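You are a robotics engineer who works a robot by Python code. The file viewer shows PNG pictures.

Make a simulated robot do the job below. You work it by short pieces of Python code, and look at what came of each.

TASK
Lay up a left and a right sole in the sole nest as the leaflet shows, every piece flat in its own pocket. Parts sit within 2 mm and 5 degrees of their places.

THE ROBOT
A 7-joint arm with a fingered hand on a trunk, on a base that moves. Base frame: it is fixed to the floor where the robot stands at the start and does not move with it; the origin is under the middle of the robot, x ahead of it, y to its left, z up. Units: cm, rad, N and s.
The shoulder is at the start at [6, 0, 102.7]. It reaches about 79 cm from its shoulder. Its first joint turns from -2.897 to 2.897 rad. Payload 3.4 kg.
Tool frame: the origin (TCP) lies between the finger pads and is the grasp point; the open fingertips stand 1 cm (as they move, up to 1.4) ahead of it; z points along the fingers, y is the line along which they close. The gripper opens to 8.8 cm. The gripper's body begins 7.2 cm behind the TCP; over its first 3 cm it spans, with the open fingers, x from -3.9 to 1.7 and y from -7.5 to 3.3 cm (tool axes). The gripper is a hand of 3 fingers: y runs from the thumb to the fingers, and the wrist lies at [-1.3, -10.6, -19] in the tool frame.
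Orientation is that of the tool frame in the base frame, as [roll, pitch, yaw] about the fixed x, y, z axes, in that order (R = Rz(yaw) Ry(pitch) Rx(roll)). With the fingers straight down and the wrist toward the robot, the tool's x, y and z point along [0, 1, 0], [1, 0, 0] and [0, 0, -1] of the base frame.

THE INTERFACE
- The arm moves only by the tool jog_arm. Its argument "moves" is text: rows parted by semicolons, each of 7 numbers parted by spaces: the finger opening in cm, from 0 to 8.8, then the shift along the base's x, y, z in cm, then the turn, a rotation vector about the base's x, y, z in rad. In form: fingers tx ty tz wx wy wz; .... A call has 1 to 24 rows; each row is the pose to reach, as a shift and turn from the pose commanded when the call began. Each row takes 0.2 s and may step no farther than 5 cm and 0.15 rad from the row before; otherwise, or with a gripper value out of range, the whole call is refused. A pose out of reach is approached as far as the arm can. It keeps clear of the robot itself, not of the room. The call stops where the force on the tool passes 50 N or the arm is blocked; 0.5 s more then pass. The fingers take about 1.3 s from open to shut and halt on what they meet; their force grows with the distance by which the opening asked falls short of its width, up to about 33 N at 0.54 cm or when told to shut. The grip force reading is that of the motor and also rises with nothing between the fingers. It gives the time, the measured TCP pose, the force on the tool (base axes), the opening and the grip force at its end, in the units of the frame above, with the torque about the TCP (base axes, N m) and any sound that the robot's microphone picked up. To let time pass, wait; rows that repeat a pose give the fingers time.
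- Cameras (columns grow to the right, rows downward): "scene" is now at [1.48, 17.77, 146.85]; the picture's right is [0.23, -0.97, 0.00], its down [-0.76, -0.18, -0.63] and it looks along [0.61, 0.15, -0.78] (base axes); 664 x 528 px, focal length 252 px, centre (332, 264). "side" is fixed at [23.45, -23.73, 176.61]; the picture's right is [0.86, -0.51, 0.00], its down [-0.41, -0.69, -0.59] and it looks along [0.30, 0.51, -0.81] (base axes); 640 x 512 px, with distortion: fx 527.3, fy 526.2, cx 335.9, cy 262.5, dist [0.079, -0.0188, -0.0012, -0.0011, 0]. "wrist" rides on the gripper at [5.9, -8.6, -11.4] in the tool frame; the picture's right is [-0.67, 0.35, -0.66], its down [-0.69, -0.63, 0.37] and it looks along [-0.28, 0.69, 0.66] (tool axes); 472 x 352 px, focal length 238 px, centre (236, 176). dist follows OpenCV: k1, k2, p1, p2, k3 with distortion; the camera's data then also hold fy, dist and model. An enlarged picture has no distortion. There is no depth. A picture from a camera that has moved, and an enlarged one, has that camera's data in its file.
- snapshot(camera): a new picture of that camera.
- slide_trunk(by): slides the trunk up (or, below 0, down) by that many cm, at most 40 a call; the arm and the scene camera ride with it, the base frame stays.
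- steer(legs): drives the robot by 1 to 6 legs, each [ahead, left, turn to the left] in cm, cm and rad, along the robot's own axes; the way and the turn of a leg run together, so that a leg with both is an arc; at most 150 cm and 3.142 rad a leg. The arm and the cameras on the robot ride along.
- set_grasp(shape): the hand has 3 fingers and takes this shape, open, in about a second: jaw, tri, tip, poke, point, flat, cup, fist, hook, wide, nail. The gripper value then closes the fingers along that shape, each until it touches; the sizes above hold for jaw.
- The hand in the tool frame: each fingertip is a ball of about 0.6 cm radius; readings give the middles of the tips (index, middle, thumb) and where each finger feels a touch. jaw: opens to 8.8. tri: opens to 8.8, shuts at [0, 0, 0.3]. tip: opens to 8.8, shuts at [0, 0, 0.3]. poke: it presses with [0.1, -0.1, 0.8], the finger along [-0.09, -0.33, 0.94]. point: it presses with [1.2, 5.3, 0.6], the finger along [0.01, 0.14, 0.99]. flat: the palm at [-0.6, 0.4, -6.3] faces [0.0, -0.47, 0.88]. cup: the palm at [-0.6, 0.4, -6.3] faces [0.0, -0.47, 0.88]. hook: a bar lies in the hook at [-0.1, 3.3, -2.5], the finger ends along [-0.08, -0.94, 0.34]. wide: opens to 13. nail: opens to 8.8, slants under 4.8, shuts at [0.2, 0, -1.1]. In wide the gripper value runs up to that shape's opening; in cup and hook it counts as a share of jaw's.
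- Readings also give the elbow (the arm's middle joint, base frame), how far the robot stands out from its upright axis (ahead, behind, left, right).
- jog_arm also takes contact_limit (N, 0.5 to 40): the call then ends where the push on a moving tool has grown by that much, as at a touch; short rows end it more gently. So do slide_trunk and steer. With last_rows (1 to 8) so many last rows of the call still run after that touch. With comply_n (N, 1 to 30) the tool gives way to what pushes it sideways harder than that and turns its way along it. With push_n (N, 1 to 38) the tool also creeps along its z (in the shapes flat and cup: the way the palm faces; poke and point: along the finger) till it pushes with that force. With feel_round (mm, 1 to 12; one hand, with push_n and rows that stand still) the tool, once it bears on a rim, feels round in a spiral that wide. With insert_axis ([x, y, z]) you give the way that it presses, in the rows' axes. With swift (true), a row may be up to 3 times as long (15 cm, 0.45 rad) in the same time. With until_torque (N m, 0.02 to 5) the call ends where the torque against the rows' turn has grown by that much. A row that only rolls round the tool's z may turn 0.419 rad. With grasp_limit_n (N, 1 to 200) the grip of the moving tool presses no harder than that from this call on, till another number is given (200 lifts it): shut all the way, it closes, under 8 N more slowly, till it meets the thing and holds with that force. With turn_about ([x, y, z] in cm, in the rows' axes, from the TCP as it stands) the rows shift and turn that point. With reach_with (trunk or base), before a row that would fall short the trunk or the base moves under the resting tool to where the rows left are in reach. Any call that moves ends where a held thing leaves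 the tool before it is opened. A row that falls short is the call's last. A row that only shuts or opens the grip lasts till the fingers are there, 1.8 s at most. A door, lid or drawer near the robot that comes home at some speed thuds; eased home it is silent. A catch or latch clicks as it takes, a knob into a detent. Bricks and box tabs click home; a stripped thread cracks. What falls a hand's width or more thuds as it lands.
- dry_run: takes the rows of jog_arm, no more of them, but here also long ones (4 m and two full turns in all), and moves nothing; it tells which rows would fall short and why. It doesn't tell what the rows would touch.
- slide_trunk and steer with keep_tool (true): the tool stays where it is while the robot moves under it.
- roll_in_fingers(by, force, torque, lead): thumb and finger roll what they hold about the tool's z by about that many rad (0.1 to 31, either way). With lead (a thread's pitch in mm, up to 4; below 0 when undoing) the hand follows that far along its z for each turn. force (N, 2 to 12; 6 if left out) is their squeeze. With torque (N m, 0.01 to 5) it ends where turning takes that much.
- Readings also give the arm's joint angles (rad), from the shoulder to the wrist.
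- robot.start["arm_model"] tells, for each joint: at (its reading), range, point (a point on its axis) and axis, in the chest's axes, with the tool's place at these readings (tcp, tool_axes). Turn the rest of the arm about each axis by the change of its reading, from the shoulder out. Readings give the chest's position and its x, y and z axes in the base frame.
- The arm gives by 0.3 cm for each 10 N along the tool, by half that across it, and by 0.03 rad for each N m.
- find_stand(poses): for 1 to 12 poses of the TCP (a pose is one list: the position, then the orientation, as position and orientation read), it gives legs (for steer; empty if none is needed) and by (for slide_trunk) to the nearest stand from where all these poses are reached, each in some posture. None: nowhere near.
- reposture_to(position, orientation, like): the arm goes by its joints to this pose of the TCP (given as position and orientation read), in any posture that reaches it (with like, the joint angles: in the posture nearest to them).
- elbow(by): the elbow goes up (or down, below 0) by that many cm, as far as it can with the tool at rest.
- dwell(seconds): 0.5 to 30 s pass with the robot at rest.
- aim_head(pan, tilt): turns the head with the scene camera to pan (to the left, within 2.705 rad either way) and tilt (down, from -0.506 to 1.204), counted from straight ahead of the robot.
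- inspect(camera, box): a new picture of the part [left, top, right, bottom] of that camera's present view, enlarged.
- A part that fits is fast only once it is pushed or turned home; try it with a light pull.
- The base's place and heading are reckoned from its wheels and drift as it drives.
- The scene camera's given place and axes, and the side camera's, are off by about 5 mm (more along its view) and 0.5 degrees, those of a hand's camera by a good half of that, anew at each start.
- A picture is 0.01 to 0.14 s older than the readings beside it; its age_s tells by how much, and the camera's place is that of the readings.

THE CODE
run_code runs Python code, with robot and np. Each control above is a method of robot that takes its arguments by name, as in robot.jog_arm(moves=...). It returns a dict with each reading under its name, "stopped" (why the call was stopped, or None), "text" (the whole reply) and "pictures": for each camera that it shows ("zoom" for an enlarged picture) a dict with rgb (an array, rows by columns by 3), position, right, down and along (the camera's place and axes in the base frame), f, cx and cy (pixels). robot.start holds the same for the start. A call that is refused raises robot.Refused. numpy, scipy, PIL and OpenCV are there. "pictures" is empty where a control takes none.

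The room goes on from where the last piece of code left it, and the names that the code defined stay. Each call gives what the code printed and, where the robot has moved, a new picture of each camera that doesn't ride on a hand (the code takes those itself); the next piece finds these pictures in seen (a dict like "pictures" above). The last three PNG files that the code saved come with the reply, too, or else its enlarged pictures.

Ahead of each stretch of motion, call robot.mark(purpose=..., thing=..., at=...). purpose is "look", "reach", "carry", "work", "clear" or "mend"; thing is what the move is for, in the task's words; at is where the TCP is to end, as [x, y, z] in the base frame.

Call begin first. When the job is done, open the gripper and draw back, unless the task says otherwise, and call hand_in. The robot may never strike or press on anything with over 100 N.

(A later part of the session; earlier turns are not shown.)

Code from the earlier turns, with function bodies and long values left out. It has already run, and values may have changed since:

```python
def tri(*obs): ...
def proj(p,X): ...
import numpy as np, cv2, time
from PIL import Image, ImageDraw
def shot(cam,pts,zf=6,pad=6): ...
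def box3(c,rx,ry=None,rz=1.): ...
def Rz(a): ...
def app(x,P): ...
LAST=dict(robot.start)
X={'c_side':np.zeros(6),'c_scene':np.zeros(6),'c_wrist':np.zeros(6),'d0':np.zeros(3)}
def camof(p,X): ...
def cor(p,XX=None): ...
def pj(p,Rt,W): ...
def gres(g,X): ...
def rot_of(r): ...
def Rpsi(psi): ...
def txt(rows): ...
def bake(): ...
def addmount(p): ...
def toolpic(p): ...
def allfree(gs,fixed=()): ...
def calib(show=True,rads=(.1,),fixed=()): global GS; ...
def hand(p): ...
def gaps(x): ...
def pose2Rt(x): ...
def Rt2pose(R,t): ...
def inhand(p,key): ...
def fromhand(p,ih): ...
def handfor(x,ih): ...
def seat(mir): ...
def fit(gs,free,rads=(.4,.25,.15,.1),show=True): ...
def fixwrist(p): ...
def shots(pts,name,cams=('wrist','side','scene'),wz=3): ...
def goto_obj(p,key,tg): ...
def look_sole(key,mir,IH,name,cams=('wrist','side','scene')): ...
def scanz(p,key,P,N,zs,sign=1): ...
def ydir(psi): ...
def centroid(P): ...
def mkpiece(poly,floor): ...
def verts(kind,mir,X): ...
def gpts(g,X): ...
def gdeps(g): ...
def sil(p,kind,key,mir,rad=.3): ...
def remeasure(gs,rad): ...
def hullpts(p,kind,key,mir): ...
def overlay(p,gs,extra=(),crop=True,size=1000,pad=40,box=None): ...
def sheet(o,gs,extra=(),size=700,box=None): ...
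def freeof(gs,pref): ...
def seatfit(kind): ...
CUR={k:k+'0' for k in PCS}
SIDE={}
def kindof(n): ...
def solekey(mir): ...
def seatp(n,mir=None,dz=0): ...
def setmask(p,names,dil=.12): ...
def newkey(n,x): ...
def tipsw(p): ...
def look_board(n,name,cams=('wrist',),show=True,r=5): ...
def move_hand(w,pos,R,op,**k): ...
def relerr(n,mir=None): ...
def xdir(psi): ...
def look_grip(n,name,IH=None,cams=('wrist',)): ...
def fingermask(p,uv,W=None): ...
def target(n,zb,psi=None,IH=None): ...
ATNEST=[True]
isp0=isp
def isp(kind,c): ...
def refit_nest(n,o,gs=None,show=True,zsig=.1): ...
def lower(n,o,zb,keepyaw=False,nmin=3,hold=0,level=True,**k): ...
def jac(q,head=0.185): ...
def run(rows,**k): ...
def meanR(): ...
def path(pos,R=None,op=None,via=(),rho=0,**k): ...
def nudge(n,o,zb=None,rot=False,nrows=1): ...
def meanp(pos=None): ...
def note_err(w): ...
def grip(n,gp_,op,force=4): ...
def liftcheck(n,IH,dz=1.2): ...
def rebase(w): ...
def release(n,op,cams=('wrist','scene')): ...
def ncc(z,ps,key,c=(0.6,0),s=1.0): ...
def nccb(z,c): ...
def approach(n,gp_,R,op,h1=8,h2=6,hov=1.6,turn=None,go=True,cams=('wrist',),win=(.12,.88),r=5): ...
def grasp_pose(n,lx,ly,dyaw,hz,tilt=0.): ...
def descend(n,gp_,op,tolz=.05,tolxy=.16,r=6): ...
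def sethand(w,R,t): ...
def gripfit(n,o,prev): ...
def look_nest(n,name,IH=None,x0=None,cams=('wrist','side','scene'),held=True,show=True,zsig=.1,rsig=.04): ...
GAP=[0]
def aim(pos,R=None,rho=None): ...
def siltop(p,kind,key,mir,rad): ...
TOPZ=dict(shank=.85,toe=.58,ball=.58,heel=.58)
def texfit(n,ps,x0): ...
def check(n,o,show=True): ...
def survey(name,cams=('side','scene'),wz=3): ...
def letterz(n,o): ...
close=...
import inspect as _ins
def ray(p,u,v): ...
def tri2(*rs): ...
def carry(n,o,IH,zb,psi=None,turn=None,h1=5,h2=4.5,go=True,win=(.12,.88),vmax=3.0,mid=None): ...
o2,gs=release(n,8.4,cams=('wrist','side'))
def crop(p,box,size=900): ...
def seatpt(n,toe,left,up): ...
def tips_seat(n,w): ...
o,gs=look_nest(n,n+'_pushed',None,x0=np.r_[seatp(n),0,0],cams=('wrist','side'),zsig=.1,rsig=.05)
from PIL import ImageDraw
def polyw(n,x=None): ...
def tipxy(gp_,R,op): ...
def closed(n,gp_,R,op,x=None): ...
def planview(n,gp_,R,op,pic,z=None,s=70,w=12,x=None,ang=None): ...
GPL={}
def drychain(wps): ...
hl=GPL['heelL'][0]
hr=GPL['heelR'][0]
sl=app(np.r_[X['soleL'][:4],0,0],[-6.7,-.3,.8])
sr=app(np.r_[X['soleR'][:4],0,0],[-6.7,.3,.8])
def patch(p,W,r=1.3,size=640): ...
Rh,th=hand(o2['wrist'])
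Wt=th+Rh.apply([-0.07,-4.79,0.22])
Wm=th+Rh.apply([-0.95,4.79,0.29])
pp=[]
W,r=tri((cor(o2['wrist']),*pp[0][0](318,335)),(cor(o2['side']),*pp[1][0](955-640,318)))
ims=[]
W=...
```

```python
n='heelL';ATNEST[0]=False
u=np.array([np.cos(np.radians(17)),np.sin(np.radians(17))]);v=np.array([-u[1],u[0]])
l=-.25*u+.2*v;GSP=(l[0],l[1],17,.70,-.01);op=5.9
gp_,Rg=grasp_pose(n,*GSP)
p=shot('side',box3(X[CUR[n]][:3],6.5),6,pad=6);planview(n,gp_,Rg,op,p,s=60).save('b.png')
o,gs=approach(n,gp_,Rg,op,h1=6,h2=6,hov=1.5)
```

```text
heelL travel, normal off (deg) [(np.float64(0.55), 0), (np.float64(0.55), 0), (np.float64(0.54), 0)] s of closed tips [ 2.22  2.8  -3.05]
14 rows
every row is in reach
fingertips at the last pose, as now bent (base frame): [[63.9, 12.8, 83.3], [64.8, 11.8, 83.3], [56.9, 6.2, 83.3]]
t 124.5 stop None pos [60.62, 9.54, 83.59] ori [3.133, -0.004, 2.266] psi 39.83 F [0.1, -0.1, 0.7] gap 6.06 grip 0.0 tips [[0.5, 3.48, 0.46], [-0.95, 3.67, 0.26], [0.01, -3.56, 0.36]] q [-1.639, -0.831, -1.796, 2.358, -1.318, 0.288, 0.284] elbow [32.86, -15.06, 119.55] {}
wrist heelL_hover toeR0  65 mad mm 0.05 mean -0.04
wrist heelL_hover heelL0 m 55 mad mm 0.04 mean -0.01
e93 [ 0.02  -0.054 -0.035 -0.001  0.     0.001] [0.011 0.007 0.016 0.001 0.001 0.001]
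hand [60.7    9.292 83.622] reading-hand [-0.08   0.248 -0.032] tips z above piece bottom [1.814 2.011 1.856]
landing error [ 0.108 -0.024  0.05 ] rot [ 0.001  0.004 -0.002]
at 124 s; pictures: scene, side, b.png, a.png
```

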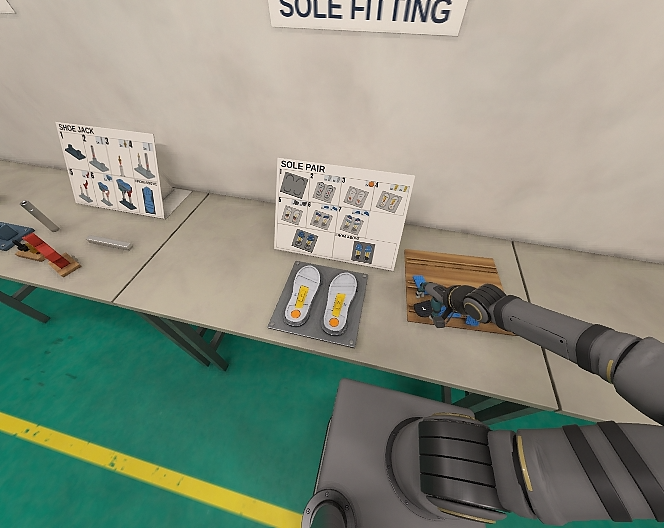

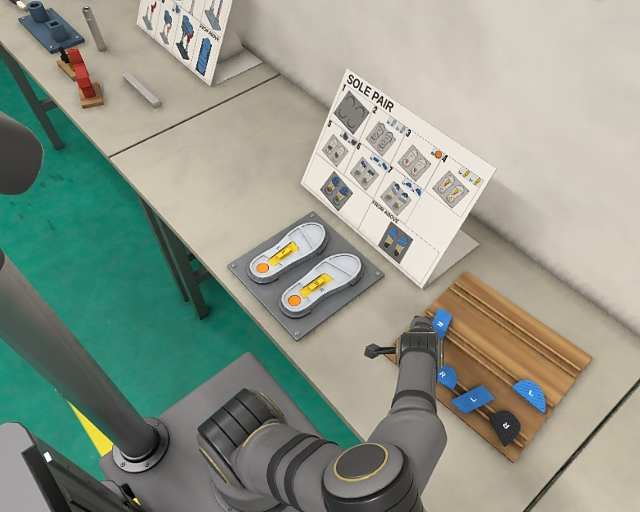

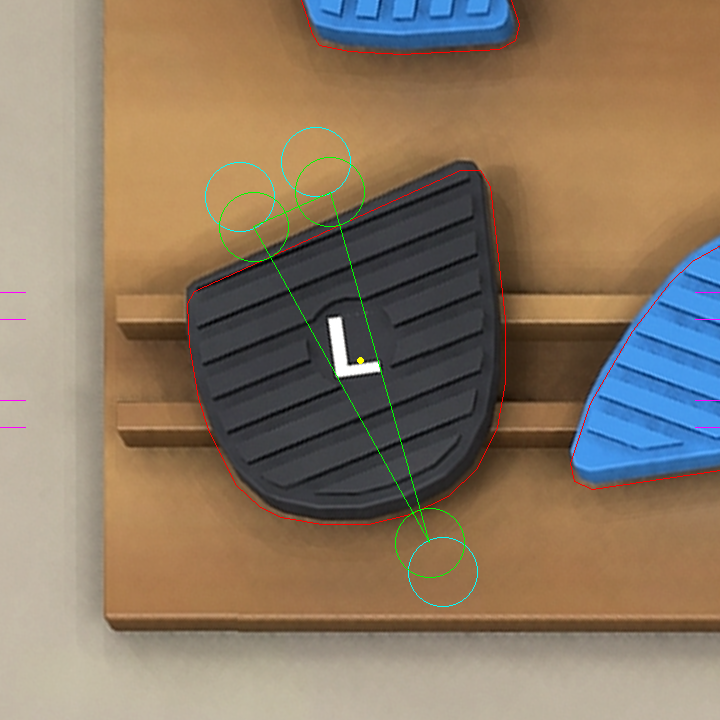

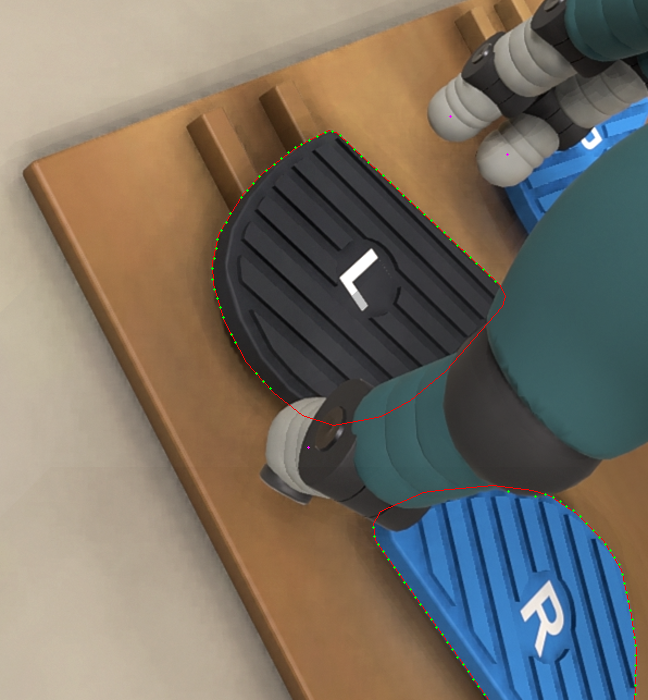

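```python
gp_,Rg=grasp_pose(n,l[0],l[1],17,.65,-.01)
o,e,ok=descend(n,gp_,op);print(ok)
```

```text
t 125.7 stop None pos [60.57, 9.31, 82.01] ori [3.133, -0.004, 2.266] psi 39.83 F [-0.8, -0.1, 0.2] gap 6.06 grip 0.2 tips [[0.5, 3.48, 0.46], [-0.95, 3.67, 0.26], [0.01, -3.56, 0.36]] q [-1.712, -0.782, -1.902, 2.361, -1.41, 0.201, 0.384] elbow [34.27, -13.82, 120.29] {}
hand [60.563  9.291 82.019] reading-hand [ 0.007  0.019 -0.009] tips z above piece bottom [0.211 0.408 0.253]
landing error [ 0.021 -0.036  0.019] rot [ 0.001  0.003 -0.001]
error at grasp pose [-0.028 -0.025 -0.003]
True
at 126 s; pictures: scene, side, a.png
```

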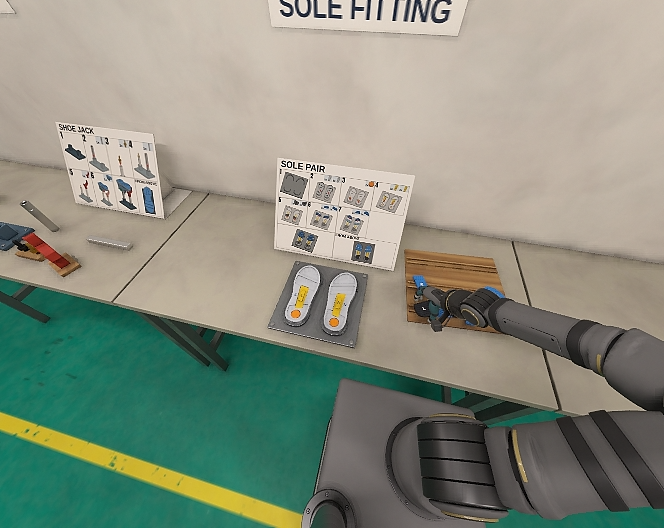

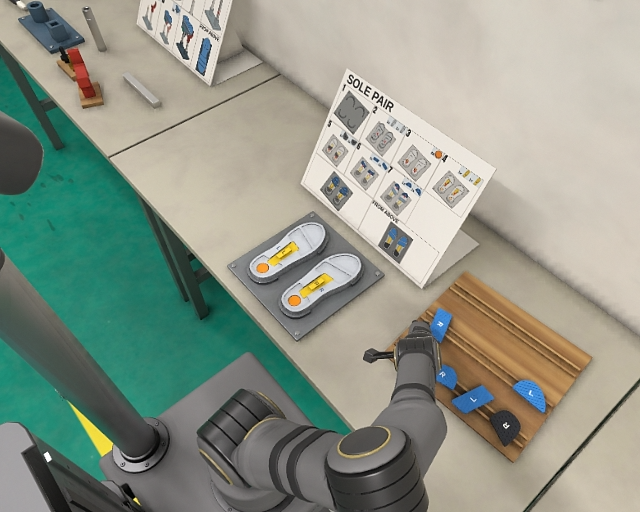

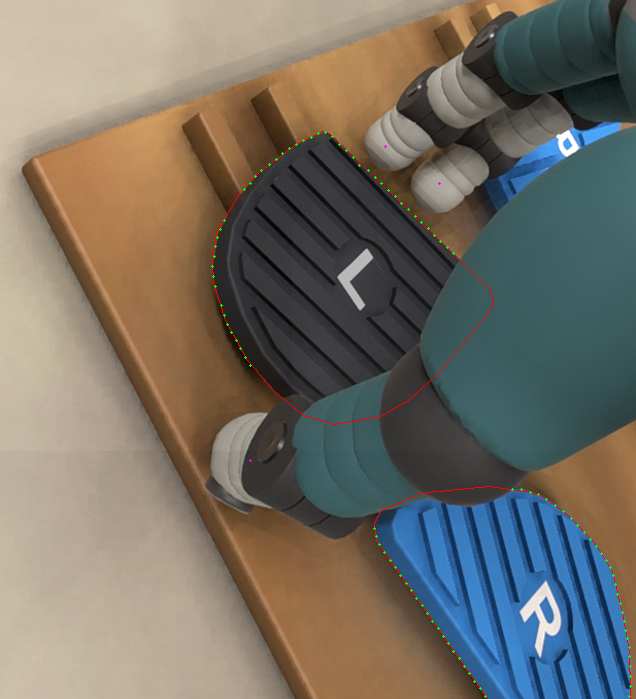

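```python
o,gs,IH=close(n,5,o['wrist'])
```

```text
t 127.4 stop None pos [60.57, 9.31, 82.01] ori [3.133, -0.004, 2.266] psi 39.83 F [0.0, 0.1, -0.2] gap 4.32 grip 4.9 tips [[0.41, 2.75, 0.31], [-0.91, 2.8, 0.2], [0.0, -2.92, 0.21]] q [-1.712, -0.782, -1.902, 2.361, -1.41, 0.201, 0.384] elbow [34.27, -13.82, 120.29] {'touch': [[0.51, 2.27, 0.25], [-0.89, 2.34, 0.32], [0.02, -2.38, 0.19]]}
wrist heelL_grip heelL_39 m 50 mad mm 0.11 mean -0.03
heelL_39 [60.866  9.265 81.383  0.37   0.006  0.   ] [0.017 0.01  0.019 0.009 0.005 0.004]
moved [-0.046 -0.058  0.005 -0.029] in hand [-0.216  0.21   0.637] tips above bottom [0.35  0.455 0.403] touch above bottom [0.41, 0.33, 0.43]
at 127 s; pictures: scene, side, a.png
```

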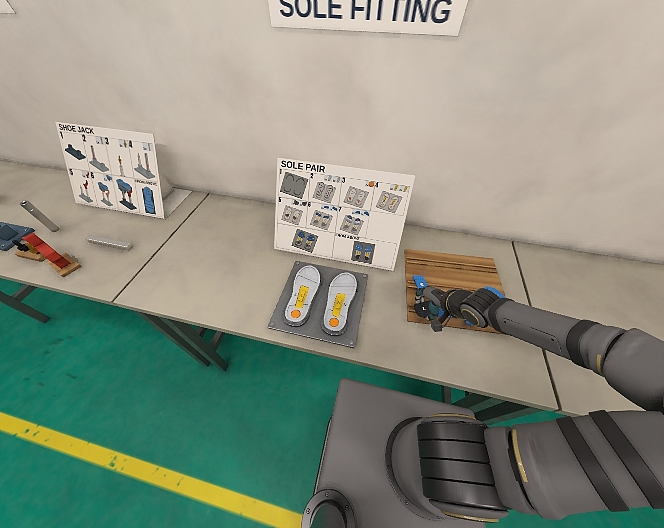

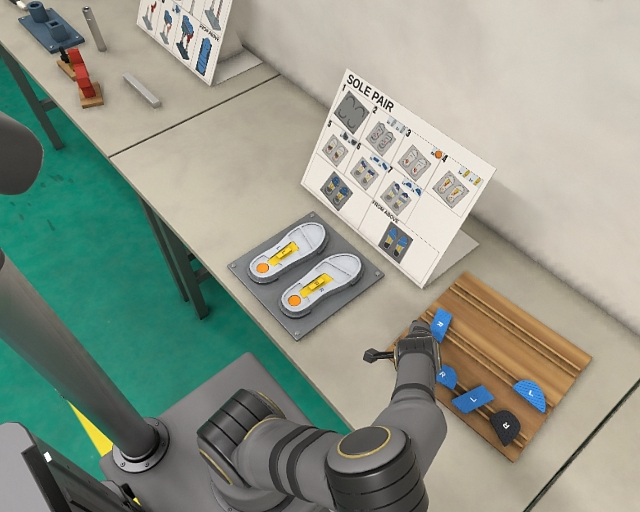

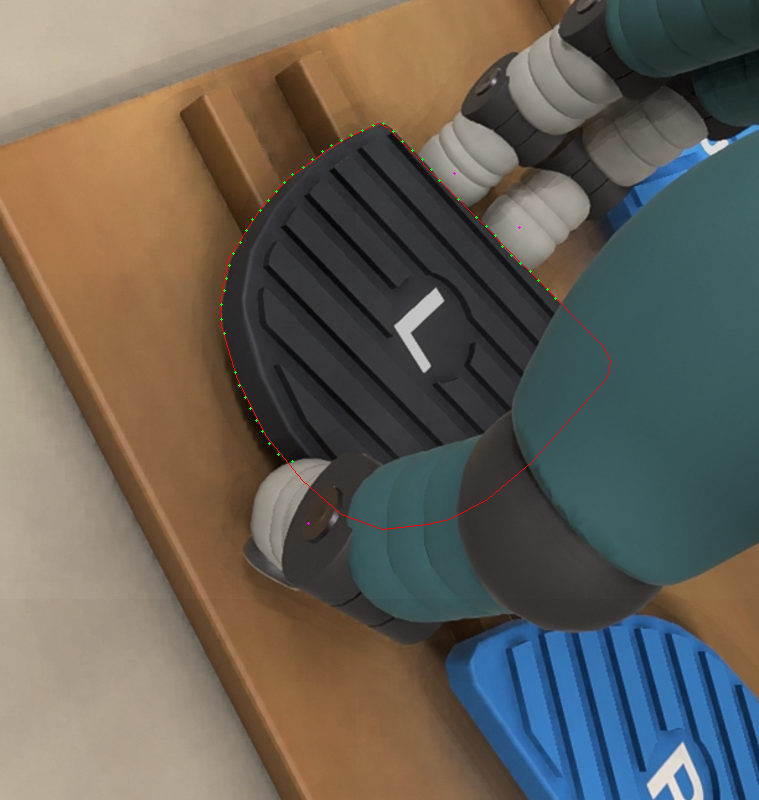

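```python
SIDE[n]=1
o,I2,k=liftcheck(n,IH,dz=1.5)
```

```text
t 128.6 stop None pos [60.42, 9.48, 83.42] ori [3.132, -0.003, 2.266] psi 39.83 F [0.2, -0.8, 0.6] gap 4.23 grip 5.0 tips [[0.5, 2.73, 0.49], [-0.94, 2.71, 0.39], [0.0, -2.92, 0.21]] q [-1.644, -0.812, -1.805, 2.367, -1.325, 0.271, 0.3] elbow [32.98, -14.64, 119.97] {'touch': [[0.46, 2.3, 0.33], [-0.8, 2.19, 0.39], [-0.07, -2.43, 0.22]]}
before refit wrist heelL_lift heelL_40 m 48 mad mm 0.35 mean 0.06
wrist heelL_lift heelL_40 m 50 mad mm 0.04 mean 0.00
heelL_40 [60.737  9.325 82.85   0.376  0.017  0.021] [0.04  0.016 0.049 0.01  0.012 0.008]
in hand change [ 0.022 -0.083  0.   ] [ 0.577  1.39  -0.296]
at 129 s; pictures: scene, side, b.png
```

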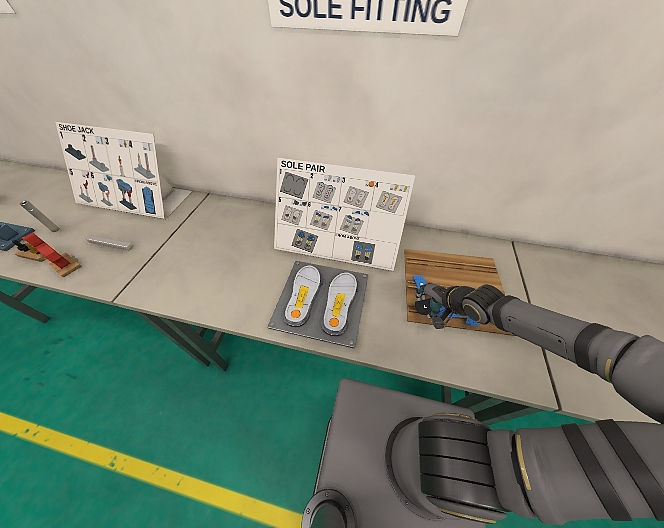

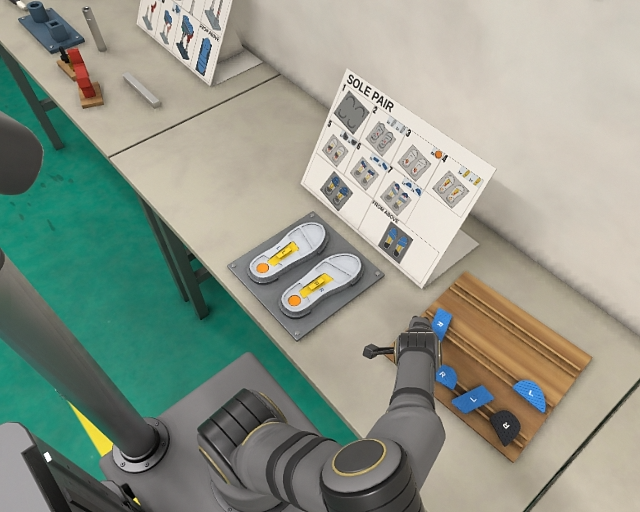

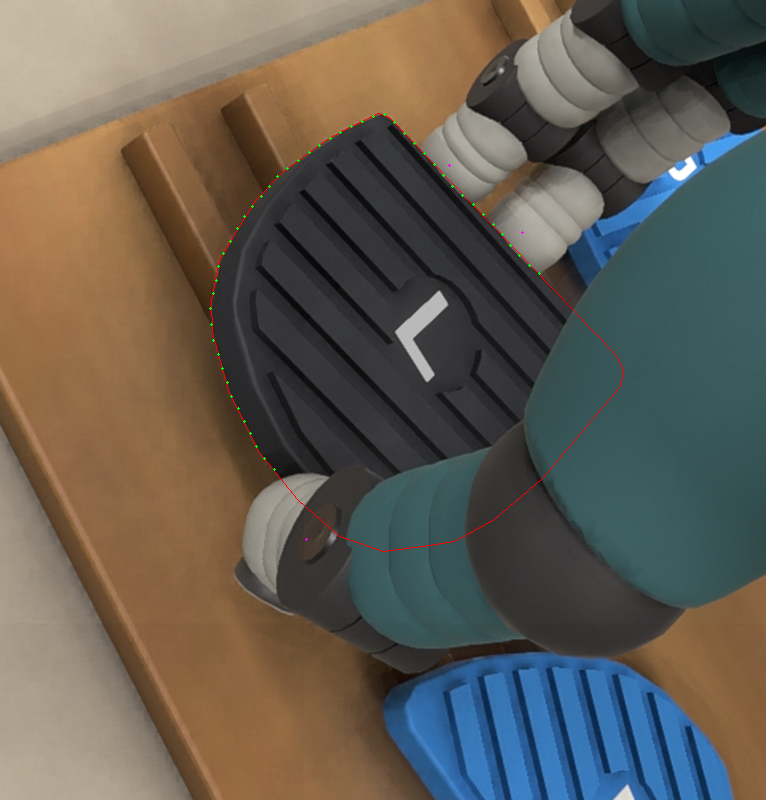

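```python
IH=I2
r=carry(n,o,IH,1.0,vmax=2.8,h1=5,h2=4.5)
o,gs=look_nest(n,n+'_hover',IH,zsig=.2,rsig=.06);note_err(o['wrist'])
```

```text
17 rows to [44.414 42.35  84.474]
every row is in reach
fingertips at the last pose, as now bent (base frame): [[46.5, 44.1, 84.1], [47.2, 42.9, 84.1], [41.8, 41.0, 84.2]]
t 133.2 stop None pos [44.34, 42.4, 84.44] ori [3.129, 0.027, 2.07] psi 28.62 F [-0.1, 0.5, -0.2] gap 4.22 grip 5.1 tips [[0.53, 2.54, 0.45], [-0.93, 2.76, 0.32], [0.0, -2.92, 0.21]] q [-1.183, 0.382, -0.108, 2.094, -1.187, 0.454, 1.812] elbow [27.52, 15.65, 125.6] {'touch': [[0.55, 2.4, 0.43], [-0.88, 2.21, 0.33], [0.0, -2.48, 0.32]]}
wrist heelL_hover heelL_41 m 33 mad mm 0.07 mean -0.04
side heelL_hover heelL_41 m 27 mad mm 0.06 mean -0.02
scene heelL_hover heelL_41 m 18 mad mm 0.19 mean -0.12
sole moved [0.005 0.    0.    0.001]
tips z vs sole top [1.144 1.317 1.339] in hand [-0.234  0.163  0.628] change [-0.04   0.036 -0.01 ] [-0.284 -1.663  0.293]
heelL vs seat: toe -0.005 left 0.052 up 1.282 cm, yaw -0.45 deg, tilt [-1.6 -0.9] deg, min gap 0.018, bottom vs sole top 0.88..1.06
landing error [-0.057  0.064 -0.049] rot [-0.004  0.002 -0.001]
at 133 s; pictures: scene, side, a.png
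```

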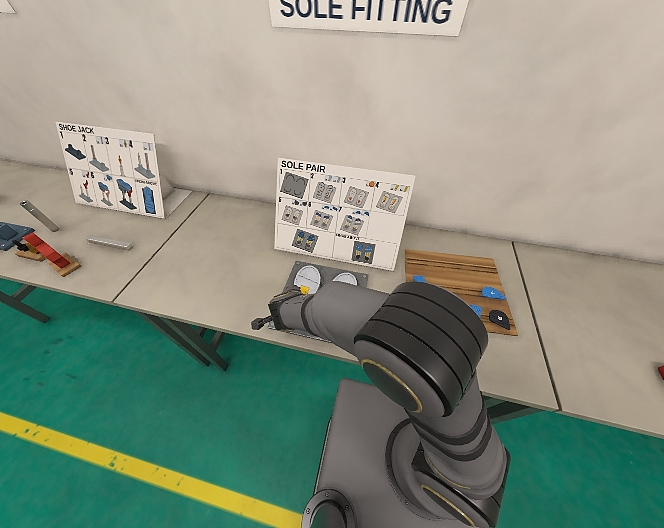

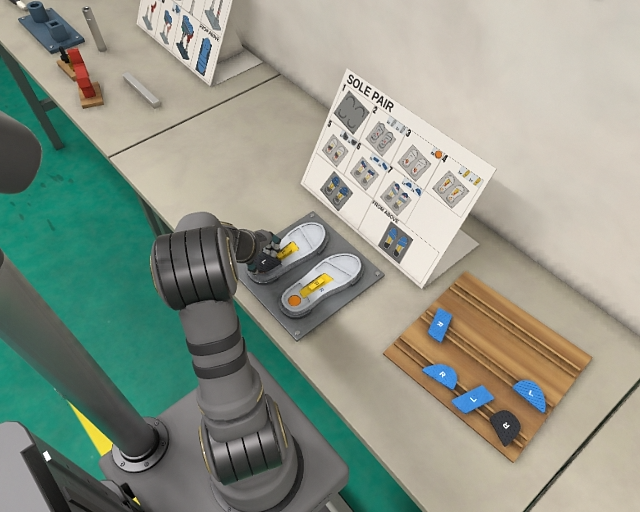

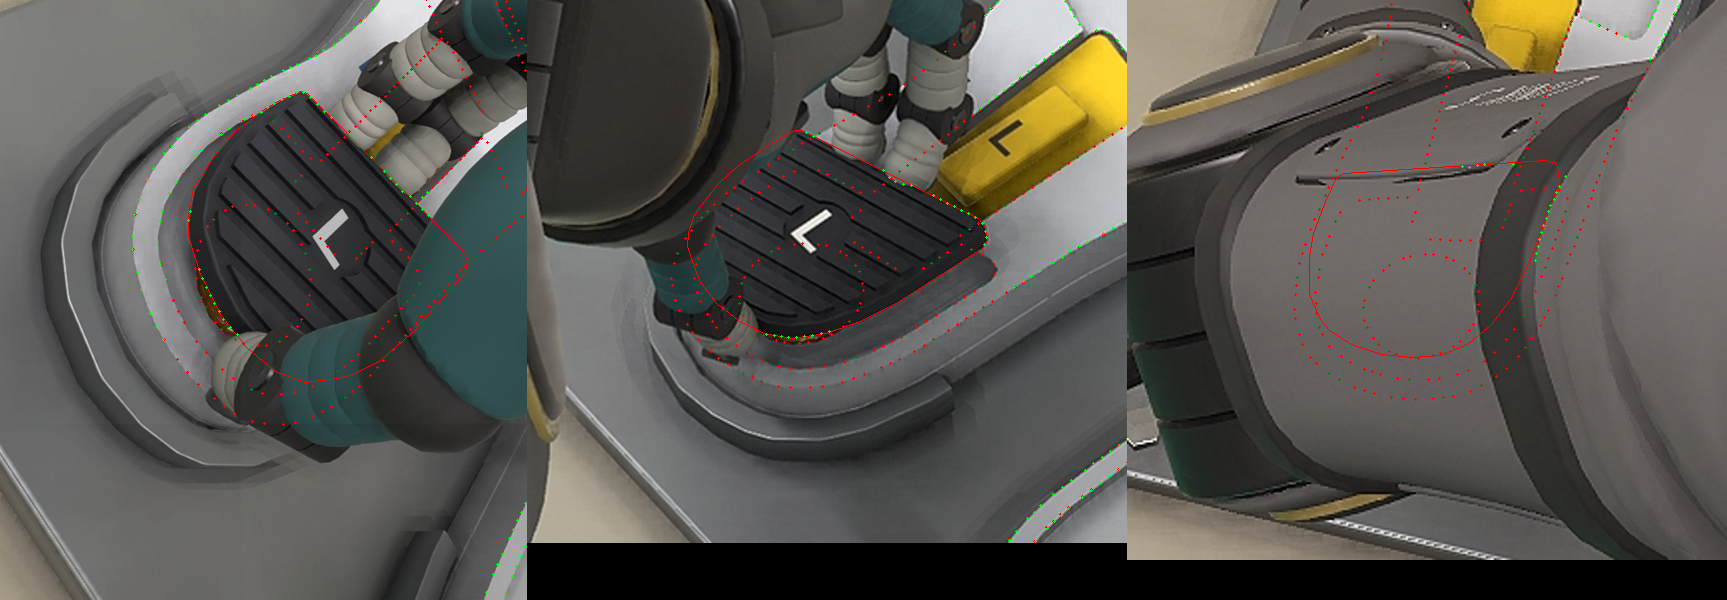

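```python
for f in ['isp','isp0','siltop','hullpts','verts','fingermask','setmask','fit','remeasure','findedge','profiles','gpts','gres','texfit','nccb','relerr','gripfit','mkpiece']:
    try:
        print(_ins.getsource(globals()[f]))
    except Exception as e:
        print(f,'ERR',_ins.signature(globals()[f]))
g=[g for g in gs if 'ab' in g][0];print({k:(np.shape(v) if not isinstance(v,(str,dict)) else (v if isinstance(v,str) else 'dict')) for k,v in g.items()})
import dis,io
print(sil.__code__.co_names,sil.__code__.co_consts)
```

```text
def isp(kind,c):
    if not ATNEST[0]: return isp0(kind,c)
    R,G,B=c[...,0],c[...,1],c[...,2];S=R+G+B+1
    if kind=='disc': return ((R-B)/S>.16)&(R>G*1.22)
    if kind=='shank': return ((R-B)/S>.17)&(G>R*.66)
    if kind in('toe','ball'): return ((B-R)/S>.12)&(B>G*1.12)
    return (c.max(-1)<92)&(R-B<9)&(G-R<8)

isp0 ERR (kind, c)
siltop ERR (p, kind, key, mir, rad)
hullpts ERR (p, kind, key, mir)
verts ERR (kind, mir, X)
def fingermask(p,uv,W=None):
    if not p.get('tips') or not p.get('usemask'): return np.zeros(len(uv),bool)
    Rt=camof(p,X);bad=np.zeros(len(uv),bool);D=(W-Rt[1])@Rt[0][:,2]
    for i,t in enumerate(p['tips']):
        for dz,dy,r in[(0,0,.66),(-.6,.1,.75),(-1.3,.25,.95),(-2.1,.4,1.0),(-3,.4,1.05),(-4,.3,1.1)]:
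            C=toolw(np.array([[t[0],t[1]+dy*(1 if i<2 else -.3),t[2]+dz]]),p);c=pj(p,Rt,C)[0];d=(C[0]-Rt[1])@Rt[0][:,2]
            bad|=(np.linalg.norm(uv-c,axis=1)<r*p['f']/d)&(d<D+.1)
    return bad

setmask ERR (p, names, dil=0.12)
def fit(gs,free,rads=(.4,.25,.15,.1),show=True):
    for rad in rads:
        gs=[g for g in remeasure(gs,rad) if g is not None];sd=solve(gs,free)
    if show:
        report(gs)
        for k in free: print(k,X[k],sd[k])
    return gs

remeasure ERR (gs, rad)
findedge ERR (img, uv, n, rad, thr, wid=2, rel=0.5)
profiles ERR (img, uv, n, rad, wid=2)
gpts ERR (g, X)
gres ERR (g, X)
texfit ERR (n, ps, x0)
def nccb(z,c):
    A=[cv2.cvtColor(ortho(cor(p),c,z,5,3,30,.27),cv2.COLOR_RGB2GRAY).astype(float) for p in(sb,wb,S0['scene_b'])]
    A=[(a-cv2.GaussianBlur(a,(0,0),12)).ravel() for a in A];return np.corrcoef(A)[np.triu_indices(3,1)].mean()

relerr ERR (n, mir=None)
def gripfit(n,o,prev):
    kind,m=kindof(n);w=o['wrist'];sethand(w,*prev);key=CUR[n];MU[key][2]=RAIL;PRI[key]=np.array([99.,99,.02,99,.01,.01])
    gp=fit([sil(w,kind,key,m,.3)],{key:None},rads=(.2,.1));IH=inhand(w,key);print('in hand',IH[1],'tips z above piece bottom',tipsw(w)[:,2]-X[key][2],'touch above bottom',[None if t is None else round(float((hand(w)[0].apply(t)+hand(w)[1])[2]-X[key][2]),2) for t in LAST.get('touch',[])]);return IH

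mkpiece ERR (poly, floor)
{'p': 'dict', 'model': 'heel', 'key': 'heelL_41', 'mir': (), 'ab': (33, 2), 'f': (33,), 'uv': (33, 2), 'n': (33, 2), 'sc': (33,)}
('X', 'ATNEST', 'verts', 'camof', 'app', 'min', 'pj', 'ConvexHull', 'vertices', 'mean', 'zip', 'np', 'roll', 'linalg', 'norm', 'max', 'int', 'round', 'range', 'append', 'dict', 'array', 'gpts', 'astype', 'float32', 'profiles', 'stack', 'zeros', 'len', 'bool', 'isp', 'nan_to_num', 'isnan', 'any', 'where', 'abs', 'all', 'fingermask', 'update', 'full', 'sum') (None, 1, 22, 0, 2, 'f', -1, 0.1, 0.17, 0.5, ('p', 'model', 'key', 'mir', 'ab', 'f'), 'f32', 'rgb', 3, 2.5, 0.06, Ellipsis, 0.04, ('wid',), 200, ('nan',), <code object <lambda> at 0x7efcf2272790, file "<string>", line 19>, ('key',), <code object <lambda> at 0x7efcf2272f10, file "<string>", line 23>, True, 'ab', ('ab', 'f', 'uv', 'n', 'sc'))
at 133 s; pictures: none, as the robot has not moved
```

```python
BT={'v':70}
def isp(kind,c):
    if not ATNEST[0]: return isp0(kind,c)
    R,G,B=c[...,0],c[...,1],c[...,2];S=R+G+B+1
    if kind=='disc': return ((R-B)/S>.16)&(R>G*1.22)
    if kind=='shank': return ((R-B)/S>.17)&(G>R*.66)
    if kind in('toe','ball'): return ((B-R)/S>.12)&(B>G*1.12)
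    return (c.max(-1)<BT['v'])&(R-B<9)&(G-R<8)
kind,m=kindof(n);key=CUR[n]
for th in(55,60,65,70,75,80):
    BT['v']=th;print(th,end=' ')
    for c_ in('wrist','side'):
        g=sil(o[c_],kind,key,m,.15);r_=gres(g,X);print(c_,len(g['uv']),np.round(np.median(r_),3),np.round(np.median(abs(r_-np.median(r_))),3),end='  ')
    print()
BT['v']=68
o.pop('scene',None)
gp=[sil(p,kind,key,m,.2) for p in o.values()]
gp=fit(gp,{key:None},rads=(.2,.12,.08));relerr(n)
def lettertri(n,o):
    kind,mir=kindof(n);x0=X[CUR[n]].copy();res=texfit(n,o.values(),x0);P=np.array([[0,0,TOPZ[kind]]]);obs=[]
    for p,(x,q) in zip(o.values(),res):
        print('  ',p['cam'],'q %.2f'%q,'offset',Rz(x0[3]).T@(x[:3]-x0[:3]),'yaw %.2f'%np.degrees(x[3]-x0[3]))
        if q>.7: obs.append((cor(p),*pj(p,camof(p,X),app(x,P))[0]))
    if len(obs)>1:
        W,r=tri(*obs);print(n,'letter vs fit (toe,left,up)',Rz(x0[3]).T@(W-app(x0,P)[0]),r)
lettertri(n,o)
sheet(o,gp,size=850,box=box3(seatp(n)[:3]+[0,0,1],3.6,rz=.5)).save('a.png')
```

```text
55 wrist 37 0.132 0.7  side 53 0.062 0.216  
60 wrist 38 0.113 0.645  side 52 -0.003 0.228  
65 wrist 42 0.039 0.709  side 45 0.068 0.233  
70 wrist 49 -0.195 0.521  side 36 0.03 0.221  
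75 wrist 48 -0.197 0.485  side 31 -0.006 0.168  
80 wrist 47 -0.199 0.482  side 28 -0.028 0.17  
wrist heelL_hover heelL_41 m 45 mad mm 0.06 mean -0.02
side heelL_hover heelL_41 m 41 mad mm 0.06 mean 0.01
heelL_41 [44.612 42.274 83.825  0.186 -0.02  -0.012] [0.016 0.01  0.02  0.007 0.008 0.005]
heelL vs seat: toe -0.021 left 0.054 up 1.301 cm, yaw 0.17 deg, tilt [-1.1 -0.7] deg, min gap 0.015, bottom vs sole top 0.92..1.06
   wrist q 0.94 offset [-0.006  0.016  0.   ] yaw 0.11
   side q 0.96 offset [ 0.007 -0.012  0.   ] yaw 0.08
heelL letter vs fit (toe,left,up) [ 0.011  0.007 -0.025] [0.005, 0.005]
at 133 s; pictures: a.png
```

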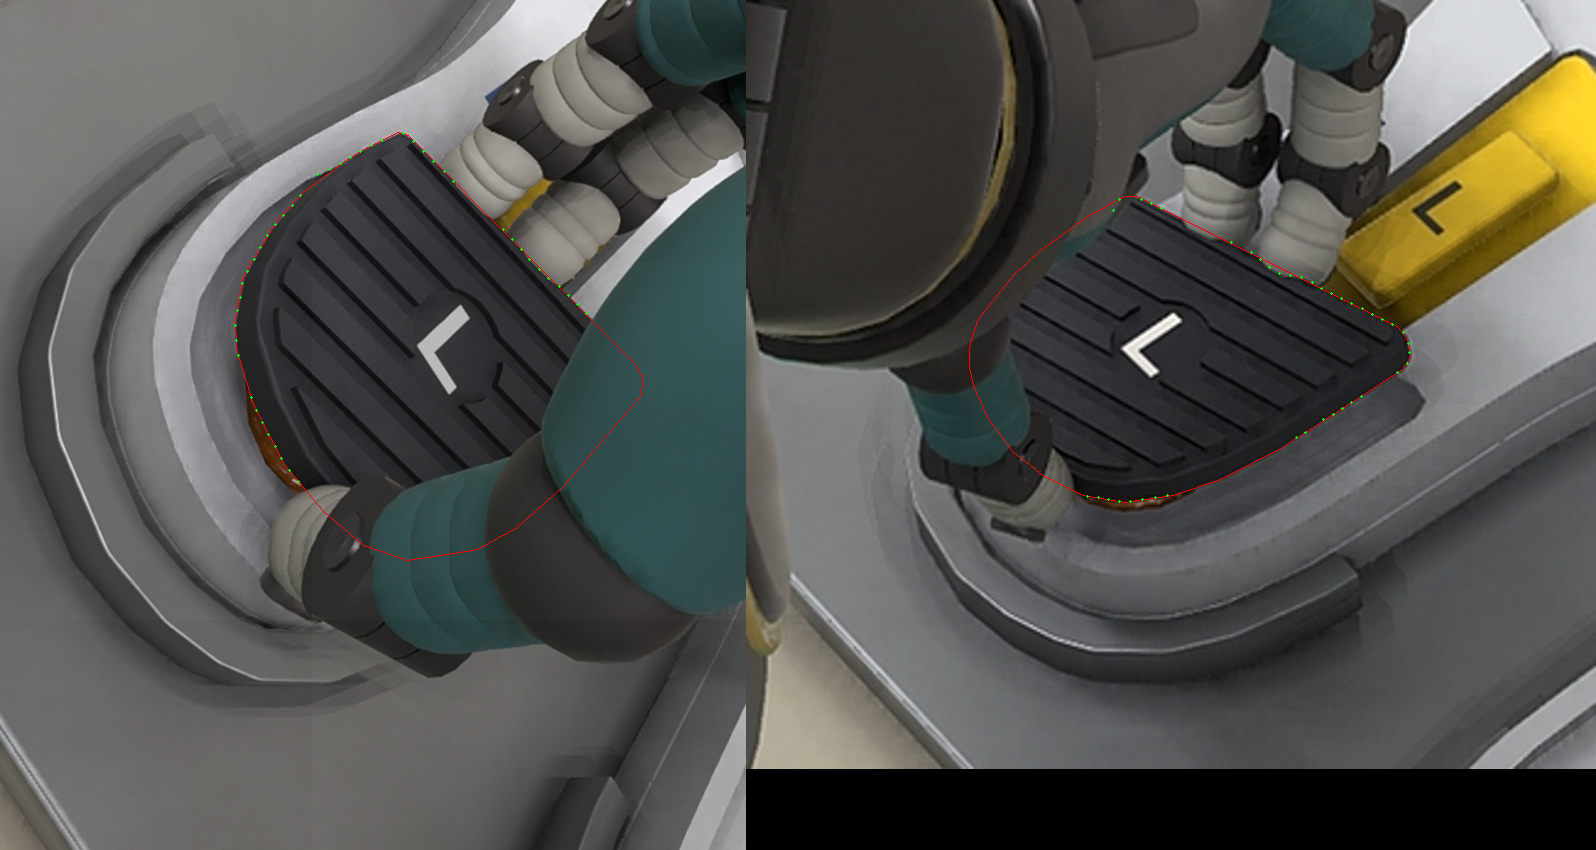

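```python
IH=nudge(n,o,zb=0.38,nrows=3)
o,gs=look_nest(n,n+'_low',IH,cams=('wrist','side'),zsig=.1,rsig=.03);note_err(o['wrist']);lettertri(n,o);print(tips_seat(n,o['wrist']))
```

```text
cmd [ 0.004 -0.02  -0.624] [0. 0. 0.]
t 134.2 stop None pos [44.32, 42.4, 83.88] ori [3.13, 0.029, 2.071] psi 28.68 F [-0.7, 0.2, -0.1] gap 4.22 grip 4.9 tips [[0.53, 2.54, 0.45], [-0.93, 2.76, 0.32], [0.0, -2.92, 0.21]] q [-1.19, 0.4, -0.119, 2.096, -1.213, 0.443, 1.843] elbow [27.93, 16.32, 125.44] {'touch': [[0.52, 2.37, 0.42], [-0.83, 2.15, 0.32], [0.0, -2.47, 0.37]]}
wrist heelL_low heelL_42 m 48 mad mm 0.09 mean -0.04
side heelL_low heelL_42 m 21 mad mm 0.27 mean 0.01
sole moved [0. 0. 0. 0.]
tips z vs sole top [0.564 0.737 0.761] in hand [-0.219  0.113  0.669] change [ 0.009 -0.036  0.061] [-3.566  1.928 -1.795]
heelL vs seat: toe 0.019 left -0.039 up 0.661 cm, yaw 2.00 deg, tilt [ 2.2 -2.9] deg, min gap -0.008, bottom vs sole top 0.17..0.49
landing error [ 0.034  0.004 -0.001] rot [-0.004  0.002 -0.001]
   wrist q 0.91 offset [0.113 0.029 0.   ] yaw -0.18
   side q 0.92 offset [0.094 0.06  0.   ] yaw -1.16
heelL letter vs fit (toe,left,up) [0.075 0.04  0.036] [0.005, 0.005]
[[ 2.088  1.432  0.564]
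 [ 2.748  0.116  0.737]
 [-2.941 -0.763  0.761]]
at 134 s; pictures: scene, side, a.png
```

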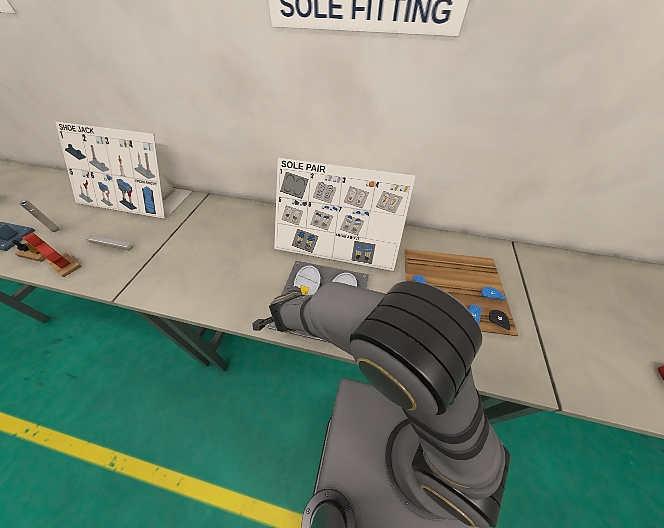

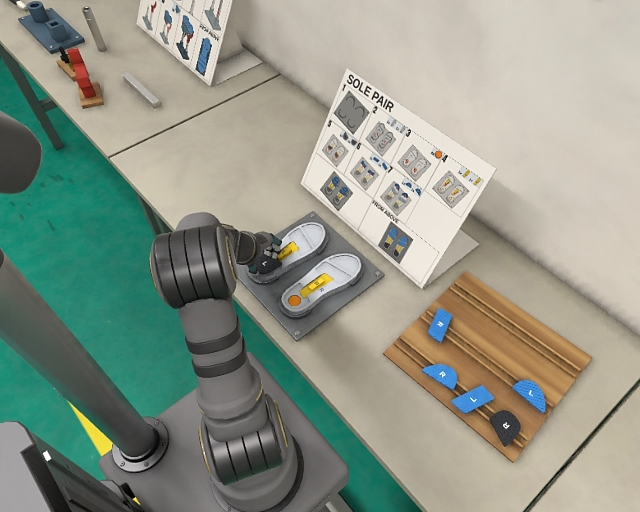

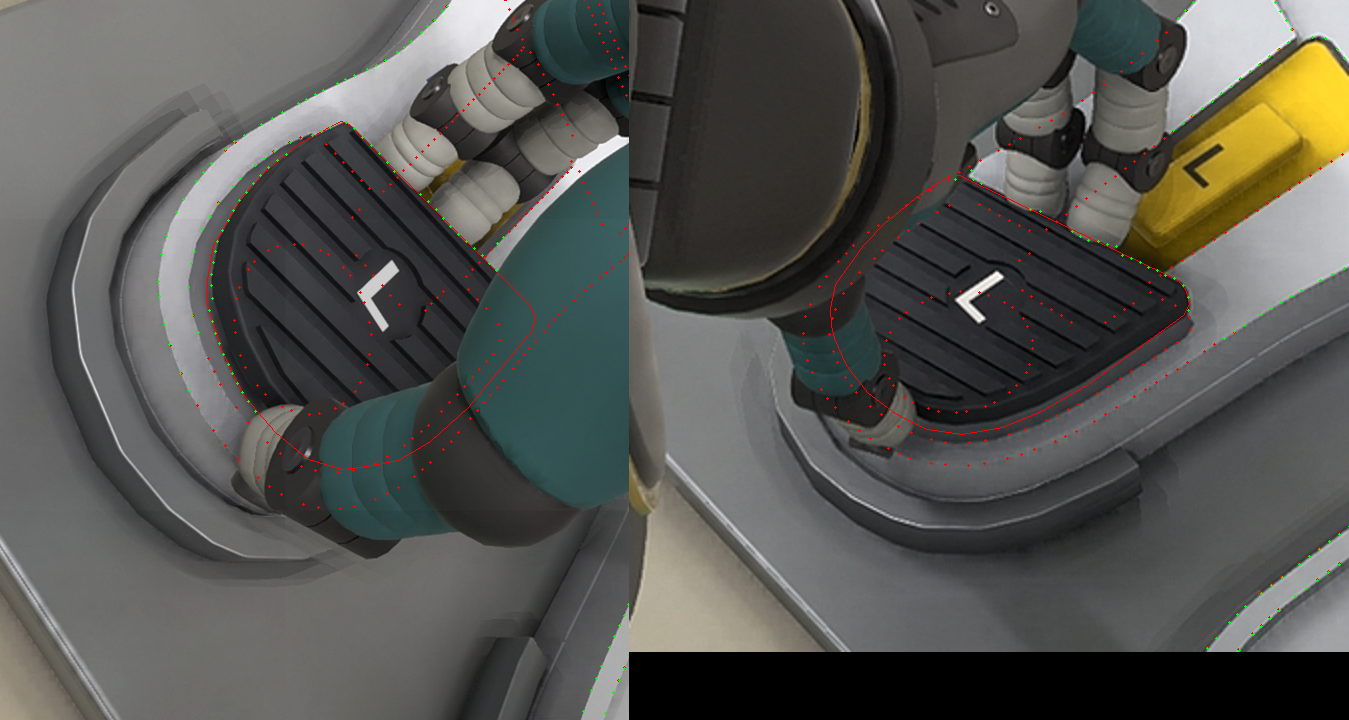

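```python
def byletter(n,o,IH):
    """pose from the grip, moved so that the letter sits where both cameras see it"""
    key=CUR[n];X[key]=fromhand(o['wrist'],IH);print('from grip:',end=' ');relerr(n)
    kind,mir=kindof(n);x0=X[key].copy();res=texfit(n,o.values(),x0);P=np.array([[0,0,TOPZ[kind]]]);obs=[];yaws=[]
    for p,(x,q) in zip(o.values(),res):
        print('  ',p['cam'],'q %.2f'%q,'offset',Rz(x0[3]).T@(x[:3]-x0[:3]),'yaw %.2f'%np.degrees(x[3]-x0[3]))
        if q>.7: obs.append((cor(p),*pj(p,camof(p,X),app(x,P))[0]))
    if len(obs)>1:
        W,r=tri(*obs);dd=W-app(x0,P)[0];print('letter vs grip',Rz(x0[3]).T@dd,r);X[key][:3]+=dd
    GAP[0]=relerr(n)
    gp=[sil(p,kind,key,mir,.05) for p in o.values()]
    sheet(o,[g for g in gp if g is not None],size=850,box=box3(seatp(n)[:3]+[0,0,.8],3.6 if kind=='heel' else 4.2,rz=.5)).save('a.png')
byletter(n,o,IH)
```

```text
from grip: heelL vs seat: toe 0.054 left -0.035 up 0.722 cm, yaw 0.13 deg, tilt [-1.2 -0.7] deg, min gap 0.025, bottom vs sole top 0.34..0.48
   wrist q 0.95 offset [-0.007  0.016  0.   ] yaw 0.09
   side q 0.96 offset [ 0.005 -0.003  0.   ] yaw 0.08
letter vs grip [ 0.005  0.01  -0.018] [0.004, 0.004]
heelL vs seat: toe 0.059 left -0.025 up 0.704 cm, yaw 0.13 deg, tilt [-1.2 -0.7] deg, min gap 0.022, bottom vs sole top 0.32..0.46
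at 134 s; pictures: a.png
```

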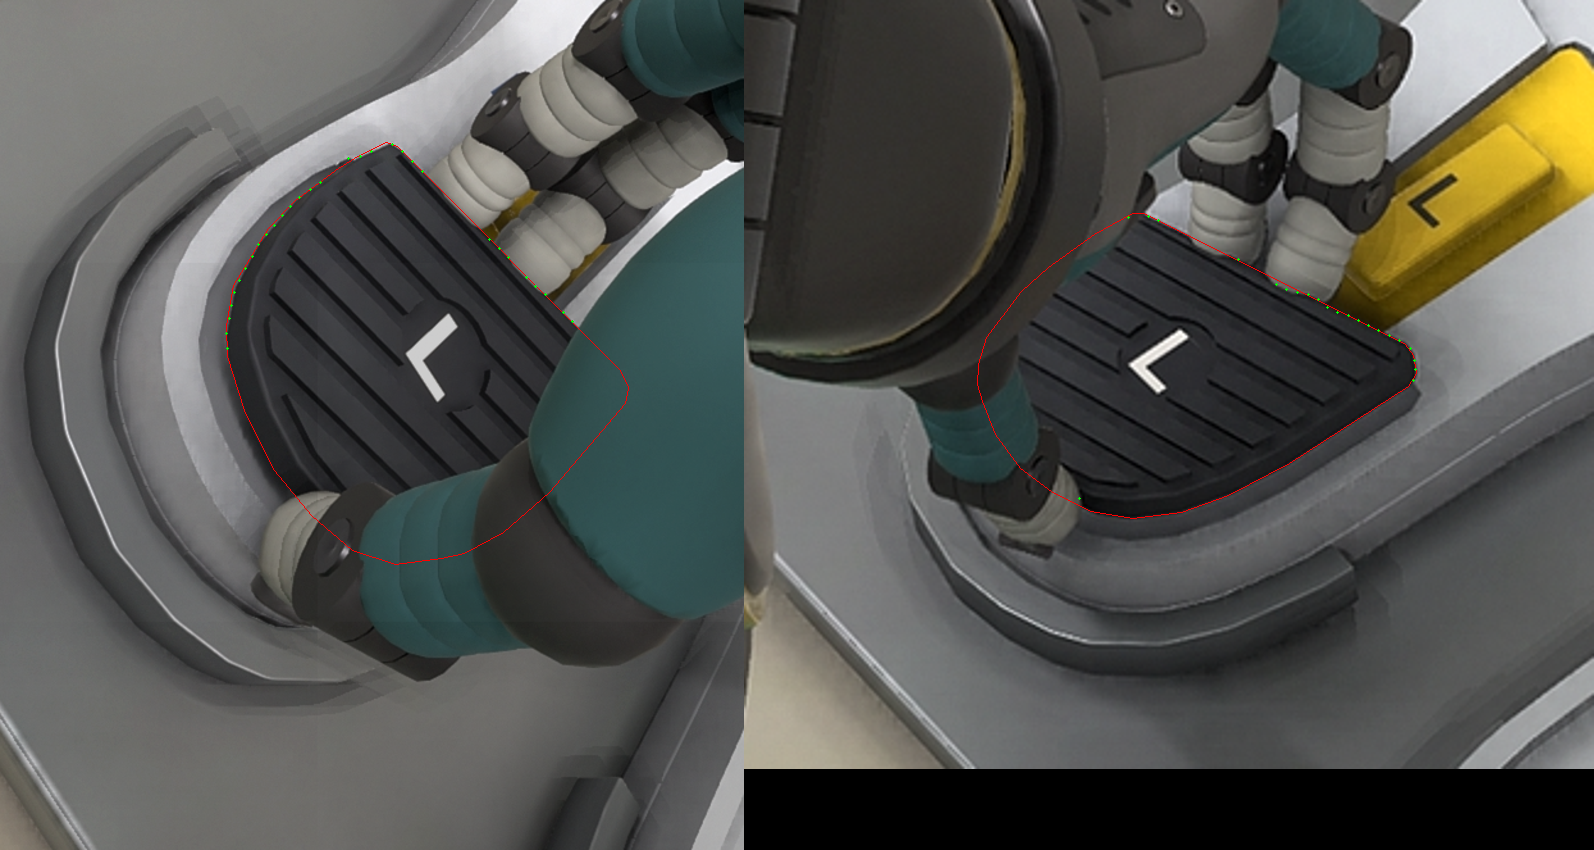

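```python
o2,gs=release(n,5.4,cams=('wrist','side'))
res=letterz(n,o2)
```

```text
t 135.3 stop None pos [44.33, 42.38, 83.88] ori [3.13, 0.029, 2.071] psi 28.68 F [-0.5, 0.3, 0.1] gap 5.42 grip 0.1 tips [[0.55, 3.26, 0.47], [-0.96, 3.41, 0.31], [-0.05, -3.46, 0.31]] q [-1.19, 0.4, -0.119, 2.098, -1.215, 0.443, 1.845] elbow [27.93, 16.32, 125.44] {}
   wrist q 0.96 offset [0.043 0.026 0.   ] yaw 0.65
   side q 0.97 offset [0.041 0.026 0.   ] yaw 0.66
heelL middle vs seat (toe,left,up) [0.034 0.026 0.004] [0.004, 0.004]
at 135 s; pictures: scene, side, a.png
```

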